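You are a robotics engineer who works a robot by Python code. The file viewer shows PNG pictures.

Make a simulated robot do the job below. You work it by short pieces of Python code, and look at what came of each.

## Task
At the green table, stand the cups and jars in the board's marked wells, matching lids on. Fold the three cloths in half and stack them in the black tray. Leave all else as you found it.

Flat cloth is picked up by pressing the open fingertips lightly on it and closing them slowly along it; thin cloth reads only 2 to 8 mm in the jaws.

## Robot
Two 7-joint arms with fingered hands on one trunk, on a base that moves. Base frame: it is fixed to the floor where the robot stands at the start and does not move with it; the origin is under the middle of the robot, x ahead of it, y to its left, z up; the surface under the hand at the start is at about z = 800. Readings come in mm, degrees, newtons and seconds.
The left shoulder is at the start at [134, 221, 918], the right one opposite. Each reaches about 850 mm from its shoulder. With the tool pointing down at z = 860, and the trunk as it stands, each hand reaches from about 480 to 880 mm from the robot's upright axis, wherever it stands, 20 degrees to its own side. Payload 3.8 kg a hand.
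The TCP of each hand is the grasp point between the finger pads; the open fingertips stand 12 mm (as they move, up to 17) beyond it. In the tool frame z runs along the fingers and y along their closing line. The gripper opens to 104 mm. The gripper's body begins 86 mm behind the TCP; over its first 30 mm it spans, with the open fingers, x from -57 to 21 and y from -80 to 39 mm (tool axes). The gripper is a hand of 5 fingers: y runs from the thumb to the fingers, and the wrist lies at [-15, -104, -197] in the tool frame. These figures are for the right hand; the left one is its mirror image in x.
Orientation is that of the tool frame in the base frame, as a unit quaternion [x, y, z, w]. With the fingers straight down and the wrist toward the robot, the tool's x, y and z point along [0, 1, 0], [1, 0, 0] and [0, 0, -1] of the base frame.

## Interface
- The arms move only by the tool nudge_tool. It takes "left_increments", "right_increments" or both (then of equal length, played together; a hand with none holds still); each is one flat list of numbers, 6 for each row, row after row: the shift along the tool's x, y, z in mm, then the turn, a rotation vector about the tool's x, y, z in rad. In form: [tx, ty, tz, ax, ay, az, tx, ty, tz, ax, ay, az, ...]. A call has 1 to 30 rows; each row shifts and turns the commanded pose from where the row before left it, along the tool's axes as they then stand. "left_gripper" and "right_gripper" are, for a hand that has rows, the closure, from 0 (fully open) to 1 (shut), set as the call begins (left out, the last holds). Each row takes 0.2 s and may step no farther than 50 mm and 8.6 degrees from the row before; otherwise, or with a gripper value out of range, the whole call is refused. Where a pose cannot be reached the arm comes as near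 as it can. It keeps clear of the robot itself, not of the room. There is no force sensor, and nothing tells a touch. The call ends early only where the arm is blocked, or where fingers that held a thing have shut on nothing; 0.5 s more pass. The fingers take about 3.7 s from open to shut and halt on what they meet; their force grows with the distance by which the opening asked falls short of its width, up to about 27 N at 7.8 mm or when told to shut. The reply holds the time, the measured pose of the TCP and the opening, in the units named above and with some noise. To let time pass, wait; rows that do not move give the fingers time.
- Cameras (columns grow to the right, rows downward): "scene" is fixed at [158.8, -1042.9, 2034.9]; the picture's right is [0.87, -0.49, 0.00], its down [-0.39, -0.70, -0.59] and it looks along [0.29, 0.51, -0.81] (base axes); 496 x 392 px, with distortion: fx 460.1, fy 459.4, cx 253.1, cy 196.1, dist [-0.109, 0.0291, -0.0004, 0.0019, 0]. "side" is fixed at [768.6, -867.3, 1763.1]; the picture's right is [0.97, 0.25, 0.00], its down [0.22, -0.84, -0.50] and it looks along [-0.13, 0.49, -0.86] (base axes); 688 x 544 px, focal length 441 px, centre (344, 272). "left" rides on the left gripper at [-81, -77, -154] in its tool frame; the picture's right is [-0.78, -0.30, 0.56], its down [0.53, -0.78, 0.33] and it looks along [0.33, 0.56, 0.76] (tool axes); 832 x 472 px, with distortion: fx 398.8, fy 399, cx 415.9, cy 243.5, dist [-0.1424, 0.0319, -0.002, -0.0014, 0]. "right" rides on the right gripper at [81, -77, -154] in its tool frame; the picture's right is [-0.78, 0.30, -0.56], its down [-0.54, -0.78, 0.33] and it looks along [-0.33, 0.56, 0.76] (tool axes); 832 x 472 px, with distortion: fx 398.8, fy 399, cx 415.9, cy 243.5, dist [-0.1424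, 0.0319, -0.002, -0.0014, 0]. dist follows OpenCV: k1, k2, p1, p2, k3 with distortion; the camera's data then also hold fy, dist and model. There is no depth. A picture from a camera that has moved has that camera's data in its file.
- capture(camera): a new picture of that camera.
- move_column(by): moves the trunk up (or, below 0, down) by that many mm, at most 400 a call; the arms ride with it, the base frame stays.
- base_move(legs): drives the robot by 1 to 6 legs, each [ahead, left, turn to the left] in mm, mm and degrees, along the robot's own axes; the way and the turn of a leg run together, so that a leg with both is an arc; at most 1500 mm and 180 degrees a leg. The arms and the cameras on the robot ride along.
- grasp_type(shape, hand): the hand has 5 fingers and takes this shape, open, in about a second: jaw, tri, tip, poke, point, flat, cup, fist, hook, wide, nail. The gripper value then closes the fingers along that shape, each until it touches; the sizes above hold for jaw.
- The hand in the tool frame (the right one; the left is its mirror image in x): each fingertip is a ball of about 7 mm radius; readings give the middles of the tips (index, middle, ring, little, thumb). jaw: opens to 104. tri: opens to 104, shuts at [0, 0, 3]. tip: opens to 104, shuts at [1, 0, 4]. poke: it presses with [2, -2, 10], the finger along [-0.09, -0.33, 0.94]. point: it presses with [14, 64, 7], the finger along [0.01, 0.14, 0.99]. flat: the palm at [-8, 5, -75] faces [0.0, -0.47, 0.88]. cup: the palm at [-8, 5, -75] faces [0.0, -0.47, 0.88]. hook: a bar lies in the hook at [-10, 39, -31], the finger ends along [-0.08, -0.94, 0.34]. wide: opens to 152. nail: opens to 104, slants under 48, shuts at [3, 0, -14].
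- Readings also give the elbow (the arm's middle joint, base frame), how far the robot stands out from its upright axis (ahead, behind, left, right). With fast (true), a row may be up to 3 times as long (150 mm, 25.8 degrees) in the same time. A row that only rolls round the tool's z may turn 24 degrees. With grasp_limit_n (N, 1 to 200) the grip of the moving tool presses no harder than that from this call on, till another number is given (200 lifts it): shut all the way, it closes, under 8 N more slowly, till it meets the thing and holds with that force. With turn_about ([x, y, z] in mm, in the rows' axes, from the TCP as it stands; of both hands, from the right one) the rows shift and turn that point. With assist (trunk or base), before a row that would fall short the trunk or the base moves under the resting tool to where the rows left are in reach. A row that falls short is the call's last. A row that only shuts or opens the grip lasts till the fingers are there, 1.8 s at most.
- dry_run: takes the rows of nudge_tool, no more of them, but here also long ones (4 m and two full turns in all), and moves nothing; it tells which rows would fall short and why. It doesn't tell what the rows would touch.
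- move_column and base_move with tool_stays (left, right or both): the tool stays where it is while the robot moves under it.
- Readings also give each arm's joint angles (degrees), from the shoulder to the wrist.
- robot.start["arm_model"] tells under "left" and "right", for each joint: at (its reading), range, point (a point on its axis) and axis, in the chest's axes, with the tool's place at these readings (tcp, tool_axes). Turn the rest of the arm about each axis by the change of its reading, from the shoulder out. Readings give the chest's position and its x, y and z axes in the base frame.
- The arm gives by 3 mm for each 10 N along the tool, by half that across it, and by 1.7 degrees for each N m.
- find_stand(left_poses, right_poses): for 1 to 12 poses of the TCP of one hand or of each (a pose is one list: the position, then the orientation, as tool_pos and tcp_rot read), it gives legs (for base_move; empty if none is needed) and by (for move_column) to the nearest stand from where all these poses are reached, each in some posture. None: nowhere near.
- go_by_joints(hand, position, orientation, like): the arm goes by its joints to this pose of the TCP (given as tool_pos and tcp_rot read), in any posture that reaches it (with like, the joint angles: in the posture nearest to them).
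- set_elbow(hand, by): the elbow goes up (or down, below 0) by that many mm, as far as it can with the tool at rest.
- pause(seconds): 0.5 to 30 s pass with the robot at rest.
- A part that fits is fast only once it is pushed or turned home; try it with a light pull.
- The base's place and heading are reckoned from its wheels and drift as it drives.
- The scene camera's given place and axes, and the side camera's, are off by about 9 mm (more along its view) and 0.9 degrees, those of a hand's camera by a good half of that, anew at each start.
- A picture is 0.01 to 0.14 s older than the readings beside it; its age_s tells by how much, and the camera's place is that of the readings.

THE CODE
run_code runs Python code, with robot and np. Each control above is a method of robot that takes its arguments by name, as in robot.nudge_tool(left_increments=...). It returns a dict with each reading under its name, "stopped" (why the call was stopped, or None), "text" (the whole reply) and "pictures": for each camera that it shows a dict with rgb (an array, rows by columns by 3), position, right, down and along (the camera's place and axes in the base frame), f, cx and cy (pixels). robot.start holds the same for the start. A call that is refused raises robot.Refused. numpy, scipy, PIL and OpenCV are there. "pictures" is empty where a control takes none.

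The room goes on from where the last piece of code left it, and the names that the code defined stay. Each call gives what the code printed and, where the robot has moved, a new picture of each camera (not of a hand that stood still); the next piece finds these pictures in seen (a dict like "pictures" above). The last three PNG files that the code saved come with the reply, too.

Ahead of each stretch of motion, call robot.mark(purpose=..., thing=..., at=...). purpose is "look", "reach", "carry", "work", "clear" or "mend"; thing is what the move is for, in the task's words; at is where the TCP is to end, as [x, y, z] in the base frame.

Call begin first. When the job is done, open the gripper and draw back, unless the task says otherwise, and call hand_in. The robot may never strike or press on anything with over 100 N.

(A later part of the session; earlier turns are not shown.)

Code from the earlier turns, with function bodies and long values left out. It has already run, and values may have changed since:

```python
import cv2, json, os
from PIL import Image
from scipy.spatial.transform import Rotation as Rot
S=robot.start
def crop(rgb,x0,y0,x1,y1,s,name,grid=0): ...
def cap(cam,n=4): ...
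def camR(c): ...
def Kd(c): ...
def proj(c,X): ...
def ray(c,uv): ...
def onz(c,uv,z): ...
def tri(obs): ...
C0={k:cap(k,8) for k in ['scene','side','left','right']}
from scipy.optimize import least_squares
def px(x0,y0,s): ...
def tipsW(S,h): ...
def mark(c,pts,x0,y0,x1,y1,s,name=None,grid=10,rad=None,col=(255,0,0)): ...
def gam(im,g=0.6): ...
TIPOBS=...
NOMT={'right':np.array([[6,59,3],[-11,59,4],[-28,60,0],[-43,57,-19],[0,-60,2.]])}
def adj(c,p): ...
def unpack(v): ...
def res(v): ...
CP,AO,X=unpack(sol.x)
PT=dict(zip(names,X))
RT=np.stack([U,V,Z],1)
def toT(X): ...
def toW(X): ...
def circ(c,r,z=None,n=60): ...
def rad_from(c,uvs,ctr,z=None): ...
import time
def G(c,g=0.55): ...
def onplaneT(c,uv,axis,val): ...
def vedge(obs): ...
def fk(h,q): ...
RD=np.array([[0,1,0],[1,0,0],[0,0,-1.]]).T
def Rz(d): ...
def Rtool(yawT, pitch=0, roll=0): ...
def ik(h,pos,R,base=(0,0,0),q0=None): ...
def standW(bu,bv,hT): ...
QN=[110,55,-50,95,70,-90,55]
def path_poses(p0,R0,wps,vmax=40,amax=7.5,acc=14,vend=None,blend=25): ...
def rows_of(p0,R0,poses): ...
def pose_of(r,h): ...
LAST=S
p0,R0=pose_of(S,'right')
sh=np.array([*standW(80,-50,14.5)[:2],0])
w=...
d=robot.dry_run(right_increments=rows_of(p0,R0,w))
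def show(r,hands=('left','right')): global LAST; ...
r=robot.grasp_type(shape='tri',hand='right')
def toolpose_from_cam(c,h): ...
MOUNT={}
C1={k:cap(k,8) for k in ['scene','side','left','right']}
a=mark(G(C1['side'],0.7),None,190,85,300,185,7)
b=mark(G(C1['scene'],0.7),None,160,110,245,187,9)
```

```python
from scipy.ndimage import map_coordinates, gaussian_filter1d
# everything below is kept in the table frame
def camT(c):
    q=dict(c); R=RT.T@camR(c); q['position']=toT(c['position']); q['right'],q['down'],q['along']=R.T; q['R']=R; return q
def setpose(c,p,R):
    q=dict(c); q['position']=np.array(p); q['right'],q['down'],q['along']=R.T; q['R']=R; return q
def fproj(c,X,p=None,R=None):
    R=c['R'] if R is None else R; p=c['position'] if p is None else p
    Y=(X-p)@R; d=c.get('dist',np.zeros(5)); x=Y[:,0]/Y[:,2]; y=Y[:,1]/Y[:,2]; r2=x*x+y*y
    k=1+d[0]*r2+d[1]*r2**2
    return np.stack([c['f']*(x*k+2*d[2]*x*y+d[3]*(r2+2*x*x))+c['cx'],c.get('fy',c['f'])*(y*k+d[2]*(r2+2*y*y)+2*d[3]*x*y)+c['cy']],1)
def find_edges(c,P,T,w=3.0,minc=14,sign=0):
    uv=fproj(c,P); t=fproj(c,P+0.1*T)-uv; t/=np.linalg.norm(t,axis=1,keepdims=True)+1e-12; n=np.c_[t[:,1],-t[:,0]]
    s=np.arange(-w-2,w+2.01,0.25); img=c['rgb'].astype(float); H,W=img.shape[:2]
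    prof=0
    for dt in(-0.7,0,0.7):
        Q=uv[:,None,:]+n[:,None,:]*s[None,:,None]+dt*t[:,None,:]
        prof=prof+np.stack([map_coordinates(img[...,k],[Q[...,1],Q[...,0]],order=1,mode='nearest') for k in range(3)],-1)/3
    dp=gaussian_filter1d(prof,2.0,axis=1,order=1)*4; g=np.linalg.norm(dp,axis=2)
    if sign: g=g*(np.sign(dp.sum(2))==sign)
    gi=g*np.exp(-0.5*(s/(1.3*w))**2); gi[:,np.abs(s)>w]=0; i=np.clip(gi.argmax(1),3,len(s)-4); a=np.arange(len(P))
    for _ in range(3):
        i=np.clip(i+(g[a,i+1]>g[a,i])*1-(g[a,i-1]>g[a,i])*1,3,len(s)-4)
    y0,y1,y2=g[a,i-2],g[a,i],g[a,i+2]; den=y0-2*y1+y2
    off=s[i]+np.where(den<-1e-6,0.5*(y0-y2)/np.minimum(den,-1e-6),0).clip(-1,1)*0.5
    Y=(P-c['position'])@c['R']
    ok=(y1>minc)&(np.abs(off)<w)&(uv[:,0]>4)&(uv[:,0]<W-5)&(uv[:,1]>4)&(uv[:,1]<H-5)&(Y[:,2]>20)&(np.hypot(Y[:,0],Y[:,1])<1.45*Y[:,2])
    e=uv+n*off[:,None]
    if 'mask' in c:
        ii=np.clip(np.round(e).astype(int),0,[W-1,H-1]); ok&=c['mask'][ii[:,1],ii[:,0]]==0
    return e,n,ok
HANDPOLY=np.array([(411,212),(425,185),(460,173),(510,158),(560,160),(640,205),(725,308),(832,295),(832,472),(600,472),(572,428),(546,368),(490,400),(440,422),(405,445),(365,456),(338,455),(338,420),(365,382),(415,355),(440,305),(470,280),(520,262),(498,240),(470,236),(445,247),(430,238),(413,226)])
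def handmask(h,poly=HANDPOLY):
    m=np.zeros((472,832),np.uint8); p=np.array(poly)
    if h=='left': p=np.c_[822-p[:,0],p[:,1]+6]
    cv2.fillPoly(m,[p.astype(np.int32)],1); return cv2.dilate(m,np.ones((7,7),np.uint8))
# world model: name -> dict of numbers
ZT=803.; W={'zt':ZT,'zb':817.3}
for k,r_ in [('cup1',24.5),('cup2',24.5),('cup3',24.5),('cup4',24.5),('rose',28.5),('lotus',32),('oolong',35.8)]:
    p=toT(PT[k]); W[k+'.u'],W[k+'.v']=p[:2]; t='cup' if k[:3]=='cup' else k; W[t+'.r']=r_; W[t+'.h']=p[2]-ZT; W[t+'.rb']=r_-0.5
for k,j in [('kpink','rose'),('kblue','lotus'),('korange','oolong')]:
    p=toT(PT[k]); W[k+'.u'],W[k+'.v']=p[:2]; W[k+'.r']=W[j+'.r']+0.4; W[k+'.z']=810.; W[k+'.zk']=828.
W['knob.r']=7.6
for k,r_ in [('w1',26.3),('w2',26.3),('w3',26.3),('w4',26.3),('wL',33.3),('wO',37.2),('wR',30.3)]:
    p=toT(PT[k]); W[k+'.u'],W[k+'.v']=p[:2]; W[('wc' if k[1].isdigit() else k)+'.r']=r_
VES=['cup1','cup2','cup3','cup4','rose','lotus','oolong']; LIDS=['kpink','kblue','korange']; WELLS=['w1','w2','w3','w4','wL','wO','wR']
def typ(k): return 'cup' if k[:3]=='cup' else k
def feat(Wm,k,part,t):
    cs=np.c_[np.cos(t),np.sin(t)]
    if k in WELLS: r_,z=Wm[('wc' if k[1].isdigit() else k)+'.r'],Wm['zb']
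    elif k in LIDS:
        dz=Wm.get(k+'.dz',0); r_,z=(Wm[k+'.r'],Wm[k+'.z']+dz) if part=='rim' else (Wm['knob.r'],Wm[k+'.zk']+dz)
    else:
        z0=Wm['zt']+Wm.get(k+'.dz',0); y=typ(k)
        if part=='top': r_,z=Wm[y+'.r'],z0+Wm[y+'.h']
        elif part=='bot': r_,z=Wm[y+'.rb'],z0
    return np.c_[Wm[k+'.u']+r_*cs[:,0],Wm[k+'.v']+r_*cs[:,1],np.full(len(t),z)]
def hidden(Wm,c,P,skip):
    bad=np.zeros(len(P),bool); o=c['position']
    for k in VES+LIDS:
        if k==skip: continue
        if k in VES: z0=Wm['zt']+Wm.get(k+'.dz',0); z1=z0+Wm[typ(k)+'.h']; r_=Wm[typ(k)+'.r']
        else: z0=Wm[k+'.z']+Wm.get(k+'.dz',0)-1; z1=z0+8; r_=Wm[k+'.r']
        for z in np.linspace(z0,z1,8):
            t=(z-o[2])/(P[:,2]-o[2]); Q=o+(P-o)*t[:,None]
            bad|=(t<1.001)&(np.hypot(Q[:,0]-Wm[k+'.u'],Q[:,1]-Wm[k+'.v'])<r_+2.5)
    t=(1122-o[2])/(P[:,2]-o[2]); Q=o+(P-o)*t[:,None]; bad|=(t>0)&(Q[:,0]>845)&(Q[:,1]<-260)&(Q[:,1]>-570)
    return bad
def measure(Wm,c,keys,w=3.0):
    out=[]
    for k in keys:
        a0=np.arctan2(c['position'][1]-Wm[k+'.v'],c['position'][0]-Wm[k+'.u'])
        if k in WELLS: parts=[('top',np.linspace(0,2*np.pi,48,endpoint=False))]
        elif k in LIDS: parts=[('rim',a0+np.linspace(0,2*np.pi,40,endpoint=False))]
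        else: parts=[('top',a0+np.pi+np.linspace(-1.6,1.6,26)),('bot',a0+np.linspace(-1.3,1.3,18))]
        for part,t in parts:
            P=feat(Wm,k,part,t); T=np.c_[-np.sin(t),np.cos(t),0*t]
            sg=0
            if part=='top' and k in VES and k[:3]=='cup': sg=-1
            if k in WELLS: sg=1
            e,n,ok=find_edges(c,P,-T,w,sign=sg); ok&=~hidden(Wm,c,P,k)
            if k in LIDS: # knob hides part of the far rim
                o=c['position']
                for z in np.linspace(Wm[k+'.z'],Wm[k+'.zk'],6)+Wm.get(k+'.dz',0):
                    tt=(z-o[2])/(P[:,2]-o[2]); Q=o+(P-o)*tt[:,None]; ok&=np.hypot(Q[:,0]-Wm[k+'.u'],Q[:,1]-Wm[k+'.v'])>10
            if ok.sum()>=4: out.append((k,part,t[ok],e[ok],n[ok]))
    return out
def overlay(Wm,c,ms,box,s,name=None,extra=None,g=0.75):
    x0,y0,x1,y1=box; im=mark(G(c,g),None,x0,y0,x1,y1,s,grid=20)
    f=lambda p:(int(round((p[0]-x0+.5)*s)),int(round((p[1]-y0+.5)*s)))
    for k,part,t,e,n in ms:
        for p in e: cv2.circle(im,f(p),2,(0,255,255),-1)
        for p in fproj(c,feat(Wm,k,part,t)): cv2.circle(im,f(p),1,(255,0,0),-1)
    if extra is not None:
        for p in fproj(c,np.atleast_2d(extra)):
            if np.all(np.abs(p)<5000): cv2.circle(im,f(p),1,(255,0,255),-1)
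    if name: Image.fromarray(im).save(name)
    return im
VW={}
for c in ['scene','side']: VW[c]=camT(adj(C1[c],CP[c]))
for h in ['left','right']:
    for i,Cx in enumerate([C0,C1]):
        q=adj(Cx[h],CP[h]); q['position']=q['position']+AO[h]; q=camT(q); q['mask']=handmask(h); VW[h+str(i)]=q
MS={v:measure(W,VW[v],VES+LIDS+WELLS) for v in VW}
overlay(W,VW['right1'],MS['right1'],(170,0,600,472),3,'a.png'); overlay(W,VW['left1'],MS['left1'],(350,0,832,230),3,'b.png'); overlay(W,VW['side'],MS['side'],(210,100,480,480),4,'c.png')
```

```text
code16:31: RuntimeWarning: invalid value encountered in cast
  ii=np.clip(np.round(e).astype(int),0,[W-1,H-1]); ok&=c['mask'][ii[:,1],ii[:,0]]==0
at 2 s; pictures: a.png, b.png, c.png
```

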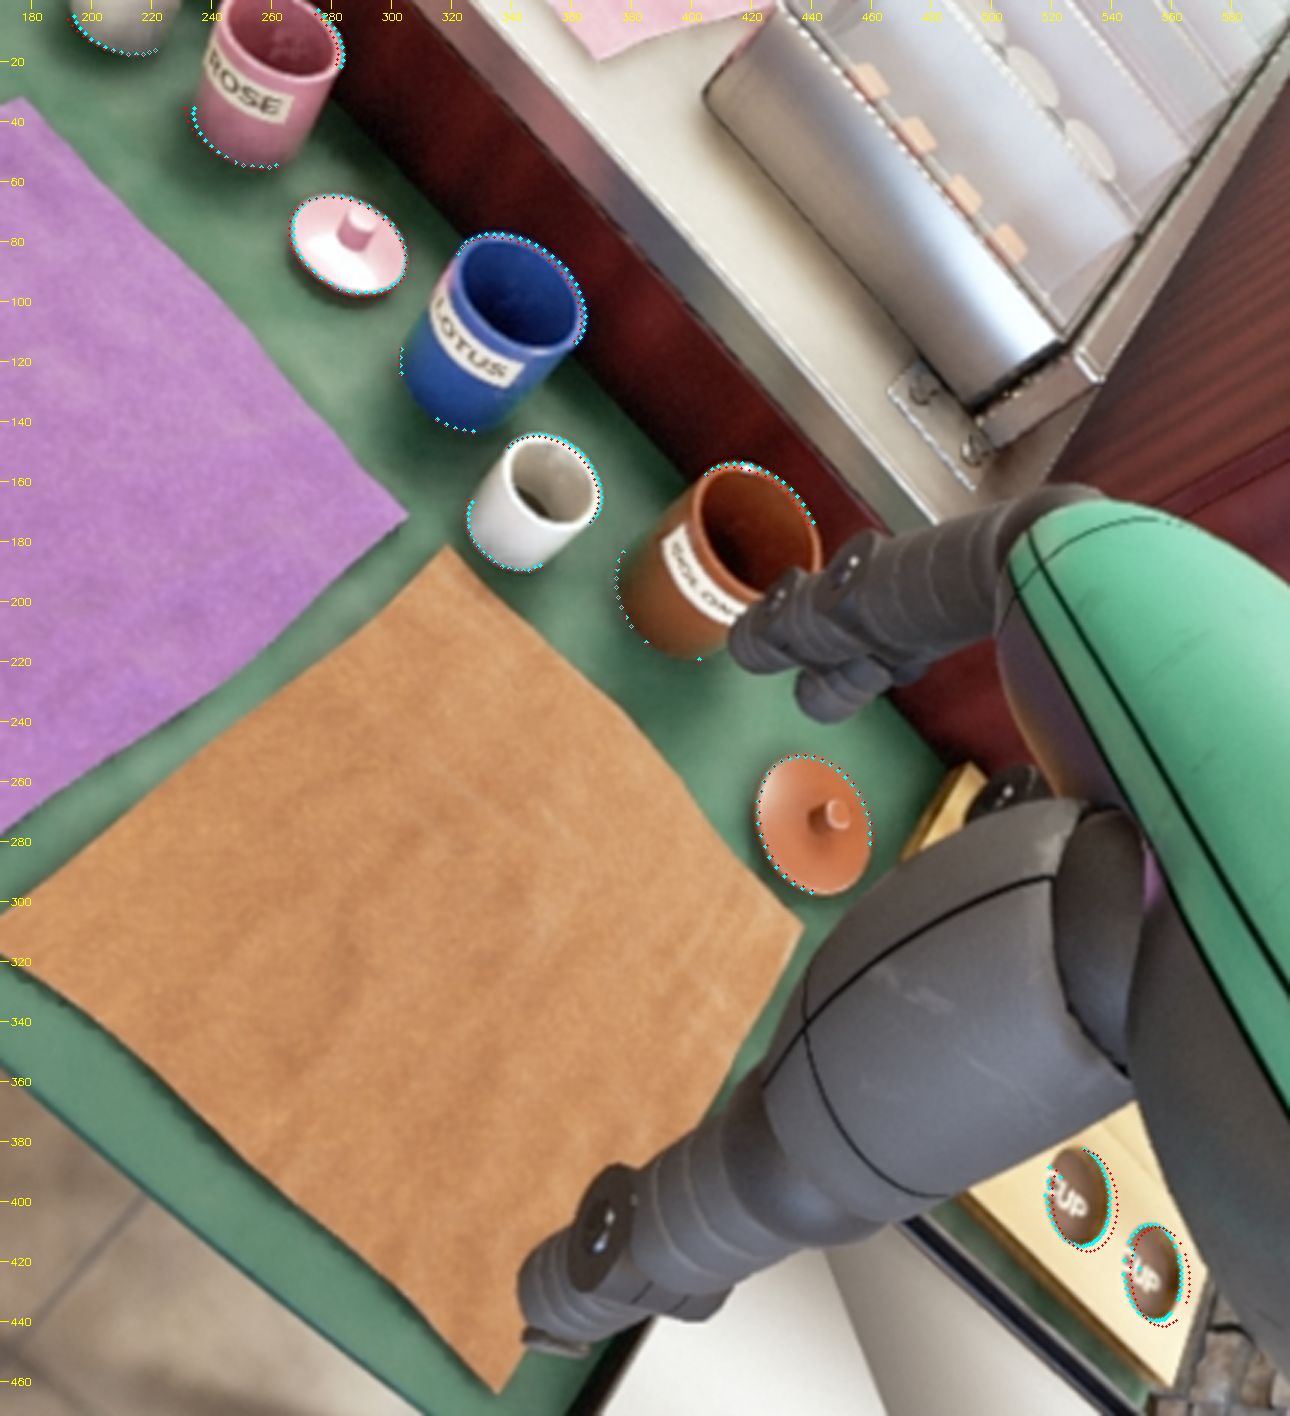

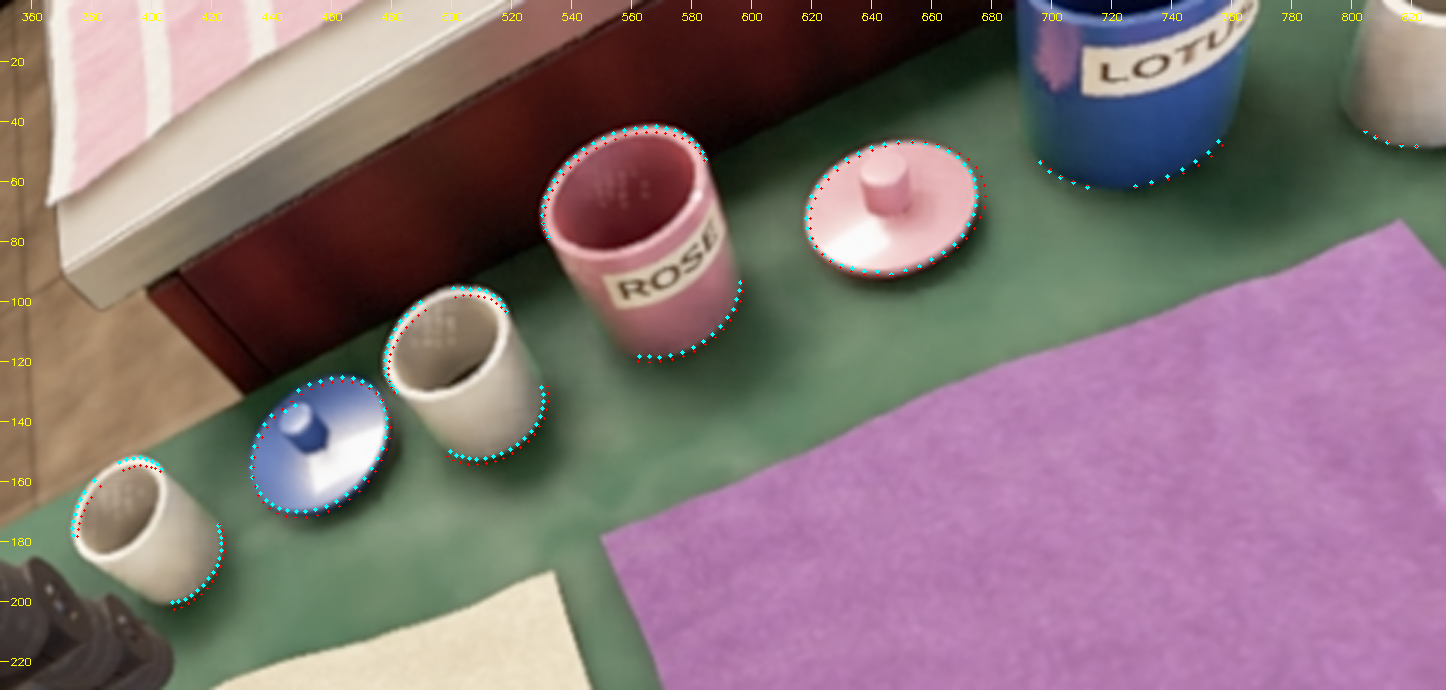

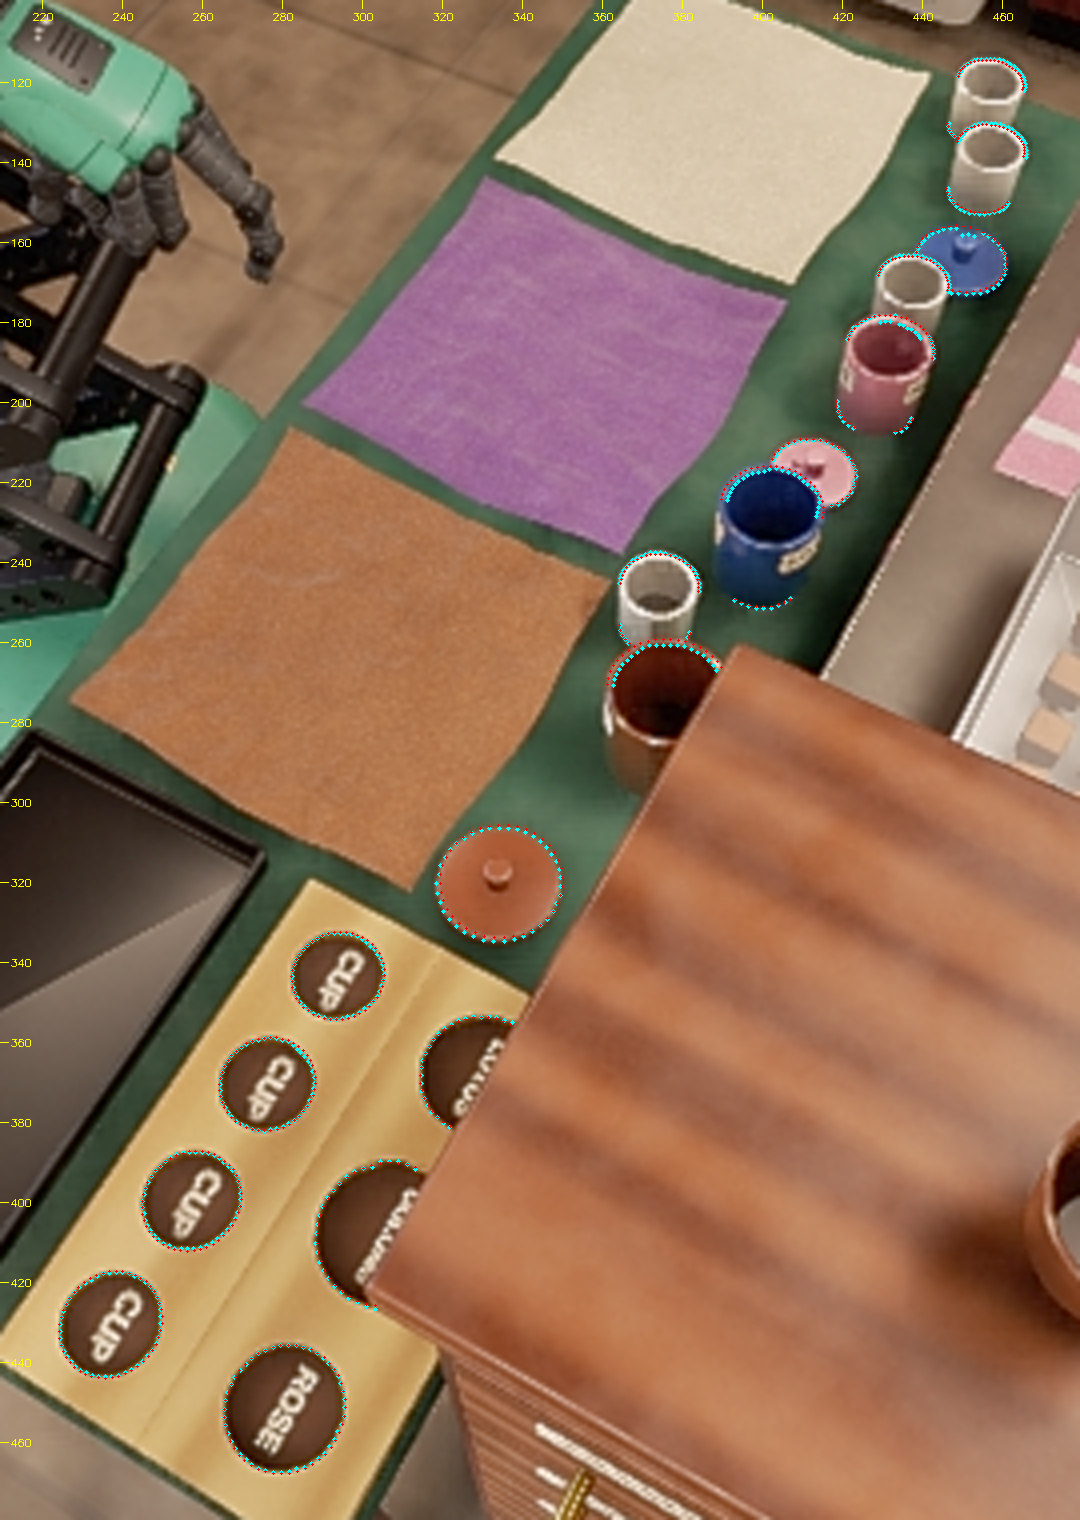

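```python
import warnings; warnings.filterwarnings('ignore')
from scipy.sparse import lil_matrix
CORN={}
for pre in ['cr','pu','or']:
    for k,(a,b) in {'NL':('FL','NR'),'FL':('NL','FR'),'FR':('FL','NR'),'NR':('NL','FR')}.items(): CORN[pre+k]=(pre+a,pre+b)
for k in CORN:
    p=toT(PT[k]); W[k+'.u'],W[k+'.v'],W[k+'.z']=p
def Wp(Wm,k): return np.array([Wm[k+'.u'],Wm[k+'.v'],Wm[k+'.z']])
def corner(Wm,c,k,w=3.5):
    p=Wp(Wm,k); L=[]; sc_=np.linalg.norm(p-c['position'])/c['f']
    for o in CORN[k]:
        d=Wp(Wm,o)-p; d/=np.linalg.norm(d); s=np.linspace(max(5,4*sc_),max(22,11*sc_),10); P=p+s[:,None]*d
        e,n,ok=find_edges(c,P,np.tile(d,(10,1)),w,minc=10); ok&=~hidden(Wm,c,P,None)
        if ok.sum()<8: return None
        e=e[ok]; m=e.mean(0); _,sv,Vt=np.linalg.svd(e-m)
        if sv[1]>0.7: return None
        L.append((Vt[1],Vt[1]@m))
    return np.linalg.solve(np.array([l[0] for l in L]),np.array([l[1] for l in L]))
def cloth_pts(Wm,c,keys=None):
    o={}
    for k in (keys if keys is not None else CORN):
        x=corner(Wm,c,k)
        if x is not None and np.linalg.norm(x-fproj(c,Wp(Wm,k)[None])[0])<6: o[k]=x
    return o
# told mounts
def mean_mount(h):
    ts=[];Rs=[]
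    for CCx,rr in [(C0,S),(C1,LAST)]:
        p,R=pose_of(rr,h); ts.append(R.T@(CCx[h]['position']-p)); Rs.append(R.T@camR(CCx[h]))
    return Rot.from_matrix(np.array(Rs)).mean().as_matrix(),np.mean(ts,0)
Rr,tr_=mean_mount('right'); Rl,tl=mean_mount('left'); M=np.diag([-1,1,1.])
Rr=Rot.from_matrix(np.array([Rr,M@Rl@M])).mean().as_matrix(); tr_=(tr_+M@tl)/2; print(tr_)
MOUNT={'right':(Rr,tr_),'left':(M@Rr@M,M@tr_)}
def rv(x): return Rot.from_rotvec(np.radians(x)).as_matrix()
CAL={'scene':CP['scene'].copy(),'side':CP['side'].copy(),'m.left':CP['left'].copy(),'m.right':CP['right'].copy(),'a.left':np.r_[toT(AO['left']),0,0,0],'a.right':np.r_[toT(AO['right']),0,0,0]}
def mount(h,cal=None):
    m=(cal or CAL)['m.'+h]; Rc,tc=MOUNT[h]; return Rc@rv(m[3:]),tc+Rc@m[:3]
def true_tool(v,cal):
    p,R=v['told']; a=cal['a.'+v['cam']]+cal.get('e.'+v['id'],np.zeros(6)); p=p+a[:3]; R=rv(a[3:])@R
    if v['stand']:
        s=cal.get('s.%d'%v['stand'],np.zeros(3)); B=Rz(s[2]); b=v['base']; p=b+B@(p-b)+[s[0],s[1],0]; R=B@R
    return p,R
def vpose(v,cal):
    if v['cam'] in('scene','side'):
        c=v['c']; m=cal[v['cam']]; return c['position']+c['R']@m[:3],c['R']@rv(m[3:])
    p,R=true_tool(v,cal); Rc,tc=mount(v['cam'],cal); return p+R@tc,R@Rc
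def vcam(v,cal=None): return setpose(v['c'],*vpose(v,cal or CAL))
VIEWS={}
def add_view(vid,cam,c,keys,stand=0,base=(0,0,0),cloth=None,mask=None):
    q=camT(c); v={'id':vid,'cam':cam,'c':q,'keys':list(keys),'stand':stand,'base':np.array(base,float),'cloth':cloth}
    if cam in MOUNT:
        q['mask']=handmask(cam) if mask is None else mask
        Rc,tc=MOUNT[cam]; R=q['R']@Rc.T; v['told']=(q['position']-R@tc,R); CAL['e.'+vid]=np.zeros(6)
        if stand and 's.%d'%stand not in CAL: CAL['s.%d'%stand]=np.zeros(3)
    VIEWS[vid]=v; return v
def remeasure(v,w=2.5):
    c=vcam(v); v['ms']=measure(W,c,v['keys'],w); v['pts']=cloth_pts(W,c,v['cloth'])
def view_res(v,Wm,cal):
    p,R=vpose(v,cal); r=[]
    for k,part,t,e,n in v['ms']:
        r.append(((fproj(v['c'],feat(Wm,k,part,t),p,R)-e)*n).sum(1)/0.6)
    for k,x in v['pts'].items(): r.append((fproj(v['c'],Wp(Wm,k)[None],p,R)[0]-x)/0.5)
    for X_,uv,sg in v.get('known',[]): r.append((fproj(v['c'],X_(cal)[None],p,R)[0]-uv)/sg)
    return np.concatenate(r) if r else np.zeros(0)
TIPS={h:[(NOMT[h][i],np.array(uv)) for c,hh,i,uv in TIPOBS if c==h] for h in MOUNT}
W0=dict(W)
def BA(vids,wkeys,ckeys,verbose=True):
    ck=[(k,len(CAL[k])) for k in ckeys]
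    def un(x):
        Wm=dict(W); Wm.update(zip(wkeys,x[:len(wkeys)])); cal=dict(CAL); i=len(wkeys)
        for k,n in ck: cal[k]=x[i:i+n]; i+=n
        return Wm,cal
    def f(x):
        Wm,cal=un(x); r=[view_res(VIEWS[v],Wm,cal) for v in vids]; r=np.concatenate(r); r=np.sign(r)*np.sqrt(np.log1p(r*r)); pr=[]
        for k in ckeys:
            if k in('scene','side'): pr.append(cal[k]/[5,5,8,.55,.55,.55])
            elif k[:2]=='m.':
                pr.append(cal[k]/[3,3,4,.4,.4,.4]); h=k[2:]; Rc,tc=mount(h,cal); cc=C0[h]
                for X_,uv in TIPS[h]: pr.append((fproj(cc,X_[None],tc,Rc)[0]-uv)/1.2)
            elif k[:2]=='a.': pr.append(cal[k]/[2.5,2.5,2.5,.3,.3,.3])
            elif k[:2]=='e.': pr.append(cal[k]/[1.2,1.2,1.2,.2,.2,.2])
            elif k[:2]=='s.': pr.append(cal[k]/[12,12,1.])
        for k in wkeys:
            if k[:-2] in CORN and k[-1]=='z': pr.append([(Wm[k]-Wm['zt']-2.5)/1.2])
            elif k.endswith('.rb'): pr.append([(Wm[k]-Wm[k[:-1]]+0.5)/0.7])
            else: pr.append([(Wm[k]-W[k])/20])
        return np.r_[r,np.concatenate(pr)]
    x0=np.r_[[W[k] for k in wkeys],np.concatenate([CAL[k] for k in ckeys]) if ckeys else []]
    s=least_squares(f,x0,method='trf',max_nfev=25,x_scale='jac'); Wm,cal=un(s.x); W.update(Wm); CAL.update(cal)
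    if verbose:
        for v in vids: r=view_res(VIEWS[v],W,CAL)*0.6; print(v,len(r),'med px %.2f'%np.median(np.abs(r)) if len(r) else '',list(VIEWS[v]['pts']).__len__(),end=' | ')
        print()
    return s
ALL=VES+LIDS+WELLS
for c in ['scene','side']: add_view(c+'1',c,C1[c],ALL)
for h in ['left','right']:
    for i,Cx in enumerate([C0,C1]): add_view(h+str(i),h,Cx[h],ALL)
for c,h,i,uv in TIPOBS:
    if c!=h: VIEWS[c+'1'].setdefault('known',[]).append(((lambda cal,h=h,i=i:(lambda p,R:p+R@NOMT[h][i])(*true_tool(VIEWS[h+'0'],cal))),np.array(uv),0.8))
wk=[k for k in W if k not in('knob.r',) and not k.endswith('.zk')]
t0=time.time()
for it in range(2):
    for v in VIEWS.values(): remeasure(v,3.0 if it==0 else 1.8)
    BA(list(VIEWS),wk,list(CAL)); print(time.time()-t0)
print({k:round(float(v),1) for k,v in W.items()}); print({k:np.round(v,2).tolist() for k,v in CAL.items()})
```

```text
[  81.4  -77.  -154.8]
scene1 730 med px 0.15 9 | side1 646 med px 0.12 10 | left0 164 med px 0.11 1 | left1 215 med px 0.11 3 | right0 181 med px 0.12 3 | right1 308 med px 0.11 4 | 
16.533699989318848
scene1 722 med px 0.15 9 | side1 643 med px 0.12 11 | left0 168 med px 0.11 2 | left1 229 med px 0.10 7 | right0 183 med px 0.10 4 | right1 306 med px 0.10 5 | 
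31.297263860702515
{'zt': 798.4, 'zb': 815.0, 'cup1.u': 743.0, 'cup1.v': 442.1, 'cup.r': 24.5, 'cup.h': 44.8, 'cup.rb': 22.5, 'cup2.u': 770.0, 'cup2.v': 377.1, 'cup3.u': 772.2, 'cup3.v': 228.1, 'cup4.u': 735.2, 'cup4.v': -83.6, 'rose.u': 786.1, 'rose.v': 151.4, 'rose.r': 28.5, 'rose.h': 59.4, 'rose.rb': 26.9, 'lotus.u': 777.1, 'lotus.v': -11.5, 'lotus.r': 32.1, 'lotus.h': 69.2, 'lotus.rb': 31.5, 'oolong.u': 784.4, 'oolong.v': -164.2, 'oolong.r': 35.8, 'oolong.h': 73.6, 'oolong.rb': 36.1, 'kpink.u': 774.9, 'kpink.v': 70.0, 'kpink.r': 28.3, 'kpink.z': 807.0, 'kpink.zk': 828.0, 'kblue.u': 787.3, 'kblue.v': 299.3, 'kblue.r': 32.1, 'kblue.z': 806.9, 'kblue.zk': 828.0, 'korange.u': 741.0, 'korange.v': -294.1, 'korange.r': 36.5, 'korange.z': 806.8, 'korange.zk': 828.0, 'knob.r': 7.6, 'w1.u': 691.7, 'w1.v': -391.5, 'wc.r': 25.7, 'w2.u': 691.9, 'w2.v': -463.7, 'w3.u': 692.3, 'w3.v': -536.3, 'w4.u': 692.7, 'w4.v': -608.6, 'wL.u': 791.4, 'wL.v': -401.2, 'wL.r': 33.2, 'wO.u': 791.8, 'wO.v': -500.1, 'wO.r': 37.0, 'wR.u': 792.9, 'wR.v': -598.2, 'wR.r': 29.8, 'crNL.u': 434.7, 'crNL.v': 475.8, 'crNL.z': 800.6, 'crFL.u': 691.0, 'crFL.v': 475.0, 'crFL.z': 801.0, 'crFR.u': 690.4, 'crFR.v': 221.2, 'crFR.z': 801.8, 'crNR.u': 433.7, 'crNR.v': 225.0, 'crNR.z': 801.0, 'puNL.u': 438.8, 'puNL.v': 204.2, 'puNL.z': 800.8, 'puFL.u': 696.4, 'puFL.v': 202.1, 'puFL.z': 801.7, 'puFR.u': 693.5, 'puFR.v': -50.7, 'puFR.z': 803.2, 'puNR.u': 438.3, 'puNR.v': -46.7, 'puNR.z': 800.9, 'orNL.u': 442.9, 'orNL.v': -67.4, 'orNL.z': 800.7, 'orFL.u': 699.4, 'orFL.v': -71.1, 'orFL.z': 801.7, 'orFR.u': 695.7, 'orFR.v': -321.4, 'orFR.z': 800.9, 'orNR.u': 441.5, 'orNR.v': -318.4, 'orNR.z': 801.2}
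{'scene': [-6.34, 0.76, 3.59, -0.29, 0.12, -0.53], 'side': [0.66, -2.16, -4.26, -0.45, 0.13, -0.38], 'm.left': [0.1, 0.61, -0.3, 0.08, 0.06, 0.19], 'm.right': [4.1, 1.69, -3.75, -0.42, 0.12, -0.45], 'a.left': [0.33, -0.71, 1.85, 0.06, -0.06, -0.15], 'a.right': [1.14, 0.08, -2.05, -0.18, 0.31, 0.29], 'e.left0': [0.3, -0.62, 0.89, 0.2, -0.16, -0.13], 'e.left1': [-0.22, 0.46, -0.47, -0.17, 0.14, 0.07], 'e.right0': [0.5, -0.07, -0.45, -0.01, 0.07, 0.04], 'e.right1': [-0.24, 0.09, -0.02, -0.07, 0.07, 0.09]}
at 2 s; pictures: none, as the robot has not moved
```

```python
CHP=np.array(LAST['chest position'])-[0,0.3,0]; CHR=np.array(LAST['chest axes']).T
def Wxy(k,z): return toW([W[k+'.u'],W[k+'.v'],z])
QN=[125,55,-70,95,75,-80,50]
for st,lst in [(standW(125,-60,8),[('oolong',0),('wO',-35),('cup4',10),('w4',-25),('lotus',15),('wL',-30),('rose',25),('wR',-35)]),
               (standW(125,185,8),[('cup3',15),('cup2',25),('cup1',30),('kblue',20),('w1',-35),('w2',-40),('w3',-45),('wL',-35)])]:
    print(st)
    for k,y in lst:
        for z in [840,950]:
            e,q,el=ik('right',Wxy(k,z),Rtool(y),st,QN); print(k,z,round(e,1),q,toT(el))
st=standW(125,-60,8)
e,q1,el=ik('right',toW([745,-164,940]),Rtool(0),st,QN); q0=np.array(LAST['right_joint angles']); print(q0,q1)
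for s_ in np.linspace(0,1,9):
    p,R_,pts=fk('right',q0+(q1-q0)*s_); B=Rz(st[2]); f=lambda p:toT(B@(CHP+CHR@p)+[st[0],st[1],0]); print(f(p),f(pts[3]),(RT.T@B@CHR@R_)[:,2])
```

```text
(np.float64(105.99565480399698), np.float64(-89.38635892949165), np.float64(-6.500000000000002))
oolong 840 0.0 [106.4  50.8 -86.2 101.2  57.8 -74.3  62.1] [ 483.3 -442.7 1019.1]
oolong 950 0.0 [116.6  48.  -81.3  96.6  67.3 -83.9  55.6] [ 487.8 -432.  1060. ]
wO 840 0.0 [106.4  77.7 -86.2  88.4  59.  -71.6  58.1] [ 377.9 -529.7 1021. ]
wO 950 0.0 [116.4  73.8 -80.3  83.6  61.6 -84.9  49.5] [ 392.9 -520.8 1042.7]
cup4 840 0.0 [106.7  44.7 -86.6 107.8  57.6 -75.6  64.5] [ 500.8 -416.8 1019.9]
cup4 950 0.0 [117.3  42.3 -81.1 103.1  69.1 -84.2  58.5] [ 502.5 -406.8 1065.8]
w4 840 0.0 [110.2 101.  -89.7  94.8  71.5 -60.5  31.2] [ 263.4 -559.1 1019.3]
w4 950 0.0 [117.6  96.2 -78.4  90.1  72.9 -78.3  25.1] [ 286.3 -557.1 1025.9]
lotus 840 0.0 [107.   29.7 -87.   89.9  59.2 -71.4  57.6] [ 531.3 -346.4 1020.9]
lotus 950 0.0 [117.   27.3 -82.2  85.1  68.8 -79.6  51.6] [ 529.7 -335.7 1070.2]
wL 840 0.0 [106.4  72.1 -86.2  97.2  56.6 -76.6  66.3] [ 402.9 -515.9 1020.6]
wL 950 0.0 [116.5  68.6 -80.9  92.5  61.9 -88.7  58.1] [ 415.3 -506.4 1046.5]
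rose 840 0.0 [107.5  -1.  -87.   56.   63.2 -64.9  45.2] [ 532.8 -191.  1023.2]
rose 950 0.0 [117.5  -4.3 -81.6  49.   70.3 -72.7  38.3] [ 522.9 -176.  1075.7]
wR 840 0.0 [106.   79.3 -85.6  73.5  65.  -64.   42.1] [ 370.3 -533.2 1020.9]
wR 950 0.0 [116.7  75.  -79.5  68.1  63.9 -78.3  34.1] [ 387.6 -523.7 1042.8]
(np.float64(167.33875579733512), np.float64(147.80981296314474), np.float64(-6.500000000000002))
cup3 840 0.0 [107.   31.  -87.   91.9  59.1 -71.7  58.1] [ 529.3 -108.1 1020.7]
cup3 950 0.0 [117.   28.7 -82.   87.1  68.9 -79.9  52.1] [ 528.   -97.6 1069.9]
cup2 840 0.0 [107.6   5.2 -87.5  66.7  62.  -66.8  49.6] [ 539.2   22.8 1023.5]
cup2 950 0.0 [117.5   2.6 -82.2  60.8  70.  -74.5  43.2] [ 531.8   35.  1076.1]
cup1 840 0.0 [107.8  -5.6 -87.5  57.5  63.3 -65.1  46.4] [ 525.9   76.4 1024.3]
cup1 950 0.0 [118.   -8.6 -81.6  50.6  70.9 -72.8  39.6] [ 514.8   89.7 1077.6]
kblue 840 0.0 [107.3  17.9 -87.2  77.4  60.8 -68.4  52.4] [ 541.8  -42.  1021.8]
kblue 950 0.0 [117.   15.5 -82.3  72.2  69.4 -76.5  46.3] [ 537.7  -30.5 1072.9]
w1 840 0.0 [109.6  99.7 -89.2  91.6  67.  -63.2  39.8] [ 270.  -313.7 1020.1]
w1 950 0.0 [117.2  94.9 -78.1  86.8  67.7 -80.4  32.2] [ 292.6 -311.1 1027.2]
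w2 840 0.0 [109.2  96.2 -88.9  76.4  70.1 -60.7  32.7] [ 287.7 -311.9 1021. ]
w2 950 0.0 [117.6  91.1 -77.4  71.1  66.1 -77.9  25.1] [ 311.  -307.7 1031. ]
w3 840 0.0 [107.4  88.7 -86.7  55.   74.5 -58.1  22.9] [ 325.5 -304.3 1022.3]
w3 950 0.0 [120.2  82.5 -76.7  47.8  63.5 -74.4  15. ] [ 351.5 -295.2 1042. ]
wL 840 0.0 [105.5  78.2 -84.6  63.6  69.  -60.9  32.8] [ 375.4 -285.9 1020.5]
wL 950 0.0 [117.3  73.4 -78.9  57.4  65.3 -75.3  25.2] [ 394.1 -274.9 1045.4]
[ 38.  115.   24.7 120.5 113.6 -83.3  38.2] [116.1  52.7 -81.2 106.9  67.2 -85.9  61. ]
[ 572.7 -285.8 1104.8] [ 262.9 -526.  1156. ] [ 0. -0. -1.]
[ 596.2 -324.3 1088.3] [ 266.1 -543.5 1114.6] [ 0.   0.1 -1. ]
[ 620.7 -343.  1061.4] [ 281.4 -552.5 1075.5] [ 0.   0.2 -1. ]
[ 646.9 -340.1 1030.4] [ 307.3 -552.8 1042.9] [-0.   0.3 -0.9]
[ 673.1 -317.5 1001. ] [ 340.8 -544.8 1020.3] [-0.   0.3 -0.9]
[ 696.5 -280.8  976.6] [ 378.3 -529.3 1010.1] [-0.1  0.3 -0.9]
[ 715.6 -237.7  958.3] [ 415.6 -507.5 1013.1] [-0.1  0.3 -1. ]
[ 730.8 -196.3  945.9] [ 448.7 -481.  1028.9] [-0.1  0.2 -1. ]
[ 745. -164.  940.] [ 474.  -451.1 1055.7] [-0.  0. -1.]
at 2 s; pictures: none, as the robot has not moved
```

```python
def leg_to(bu,bv,hT,cur=None):
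    cur=np.array(LAST['robot x, y, heading'] if cur is None else cur,float); x,y,h=standW(bu,bv,hT)
    d=Rz(cur[2]).T@np.array([x-cur[0],y-cur[1],0]); th=h-cur[2]; a=np.radians(th)/2
    d=Rz(-th/2)@d/(np.sinc(a/np.pi)); return [float(d[0]),float(d[1]),float(th)]
lg=leg_to(125,-65,8); print(lg)
robot.mark(purpose='reach',thing='OOLONG jar',at=[float(x) for x in Wxy('oolong',862)])
r=robot.base_move(legs=[lg]); show(r)
if not r['stopped']:
    Rt=Rtool(-10); pt=toW([768,-163,935])
    e,q1,el=ik('right',pt,Rt,r['robot x, y, heading'],QN); print(q1)
    r=robot.go_by_joints(hand='right',position=[float(x) for x in pt],orientation=[float(x) for x in Rot.from_matrix(Rt).as_quat()],like=[float(x) for x in q1]); show(r)
```

```text
[110.06864440392776, -88.38682495666723, -6.400000000000002]
t 4.5 stopped None base [103.9, -92.6, -6.1] chest [162.1, -100.0, 1032.3]
left T [ 663.9  129.6 1016.1] ypr [ 8.8  0.4 -0.4] w 103.7 q [101.9, 34.6, -49.9, 106.0, 59.6, -109.3, 54.5] elbT [ 416.6  351.4 1015.9]
right T [ 575.6 -287.3 1103.8] ypr [ 8.2 -0.3 -0.1] w 102.2 q [38.0, 115.0, 24.7, 120.5, 113.6, -83.4, 38.2] elbT [ 266.9 -528.9 1156.1]
[116.3  47.5 -83.  100.7  63.6 -89.8  69.1]
t 7.8 stopped None base [103.8, -92.6, -6.1] chest [161.3, -99.4, 1032.7]
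left T [ 663.3  129.9 1016.8] ypr [ 8.8  0.3 -0.3] w 103.7 q [101.9, 34.6, -49.9, 106.0, 59.6, -109.2, 54.5] elbT [ 416.6  351.4 1015.9]
right T [ 768.5 -163.2  933.9] ypr [-10.    0.1   0.3] w 102.2 q [113.0, 47.5, -79.0, 101.2, 61.8, -91.4, 68.5] elbT [ 493.6 -431.  1048. ]
at 8 s; pictures: scene, right, left, side
```

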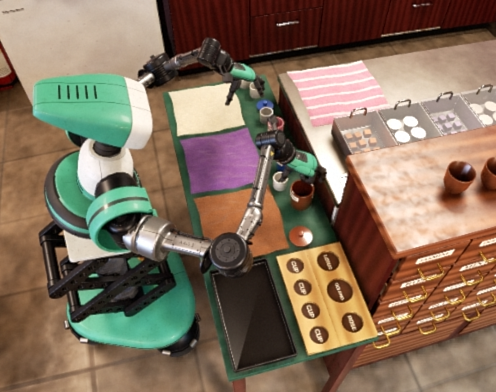

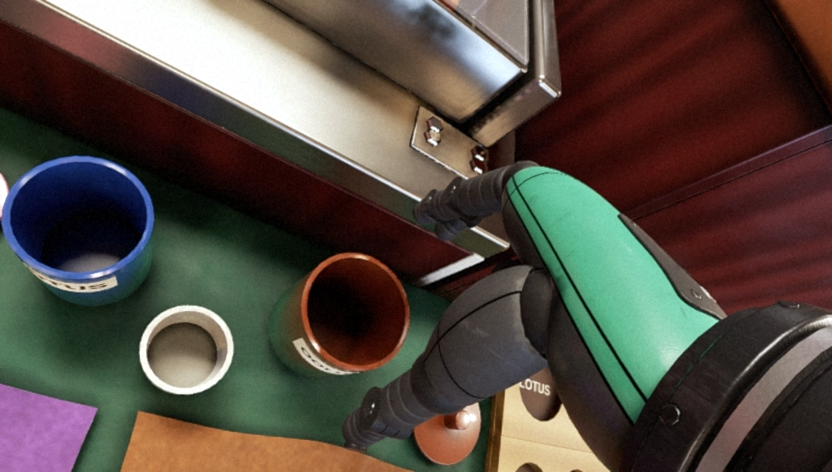

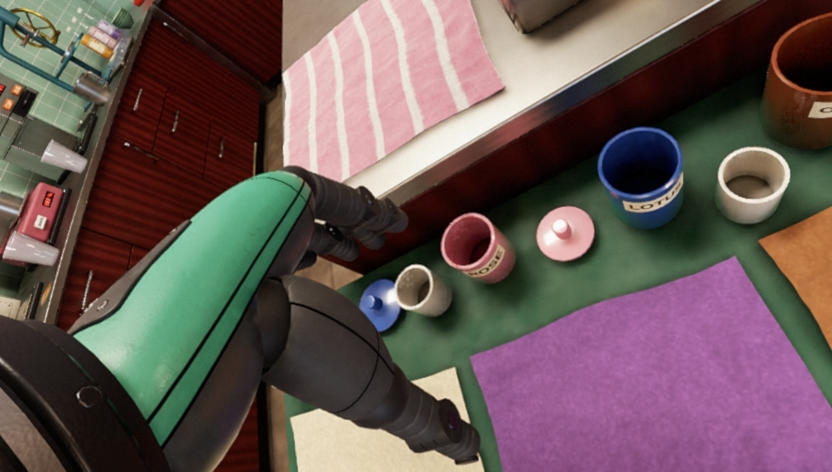

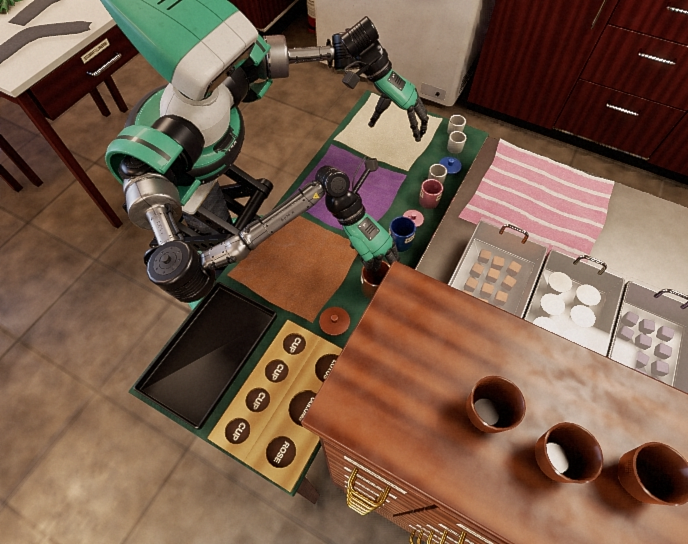

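```python
def feat(Wm,k,part,t):
    cs=np.c_[np.cos(t),np.sin(t)]
    if k in WELLS: r_,z=Wm[('wc' if k[1].isdigit() else k)+'.r'],Wm['zb']
    elif k in LIDS:
        dz=Wm.get(k+'.dz',0); r_,z=(Wm[k+'.r'],Wm[k+'.z']+dz) if part=='rim' else (Wm['knob.r'],Wm[k+'.zk']+dz)
    else:
        z0=Wm['zt']+Wm.get(k+'.dz',0); y=typ(k)
        if part=='top': r_,z=Wm[y+'.r'],z0+Wm[y+'.h']
        elif part=='in': r_,z=Wm[y+'.ri'],z0+Wm[y+'.h']
        elif part=='bot': r_,z=Wm[y+'.rb'],z0
    return np.c_[Wm[k+'.u']+r_*cs[:,0],Wm[k+'.v']+r_*cs[:,1],np.full(len(t),z)]
def measure(Wm,c,keys,w=3.0):
    out=[]
    for k in keys:
        dv=c['position'][:2]-[Wm[k+'.u'],Wm[k+'.v']]; a0=np.arctan2(dv[1],dv[0])
        if k in WELLS: parts=[('top',np.linspace(0,2*np.pi,48,endpoint=False))]
        elif k in LIDS: parts=[('rim',a0+np.linspace(0,2*np.pi,40,endpoint=False))]
        else:
            al=np.arccos(min(1,Wm[typ(k)+'.r']/np.linalg.norm(dv)))
            parts=[('top',a0+np.linspace(al-0.05,2*np.pi-al+0.05,30))]
            if al>0.5 and abs(Wm.get(k+'.dz',0))<0.5: parts.append(('bot',a0+np.linspace(-al+0.25,al-0.25,16)))
        for part,t in parts:
            P=feat(Wm,k,part,t); T=np.c_[-np.sin(t),np.cos(t),0*t]; sg=0
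            if part=='top' and k[:3]=='cup' and abs(Wm.get(k+'.dz',0))<0.5: sg=-1
            if k in WELLS: sg=1
            e,n,ok=find_edges(c,P,-T,w,sign=sg,minc=9); ok&=~hidden(Wm,c,P,k)
            if k in LIDS:
                o=c['position']
                for z in np.linspace(Wm[k+'.z'],Wm[k+'.zk'],6)+Wm.get(k+'.dz',0):
                    tt=(z-o[2])/(P[:,2]-o[2]); Q=o+(P-o)*tt[:,None]; ok&=np.hypot(Q[:,0]-Wm[k+'.u'],Q[:,1]-Wm[k+'.v'])>10
            if ok.sum()>=4: out.append((k,part,t[ok],e[ok],n[ok]))
    return out
STAND=1; BASE=toT([*LAST['robot x, y, heading'][:2],0])
for h in ['left','right']:
    v=add_view(h+'2',h,cap(h,8),ALL,STAND,BASE); remeasure(v,7)
for w_ in [6,4,2.5]:
    BA(['left2','right2'],[],['s.1','e.left2','e.right2'])
    for h in ['left','right']: remeasure(VIEWS[h+'2'],w_)
print(CAL['s.1'],CAL['e.left2'],CAL['e.right2'])
v=VIEWS['right2']; overlay(W,vcam(v),v['ms'],(0,130,600,472),2.6,'a.png'); v=VIEWS['left2']; overlay(W,vcam(v),v['ms'],(340,0,832,400),2.8,'b.png')
```

```text
left2 249 med px 0.22 2 | right2 173 med px 0.40 0 | 
left2 256 med px 0.21 4 | right2 167 med px 0.37 1 | 
left2 253 med px 0.21 4 | right2 171 med px 0.37 1 | 
[ 1.2  0.  -0.1] [ 0.4  0.6  0.3 -0.3 -0.   0.1] [-0.4 -0.6 -2.3  0.2 -0.6 -0. ]
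at 8 s; pictures: a.png, b.png
```

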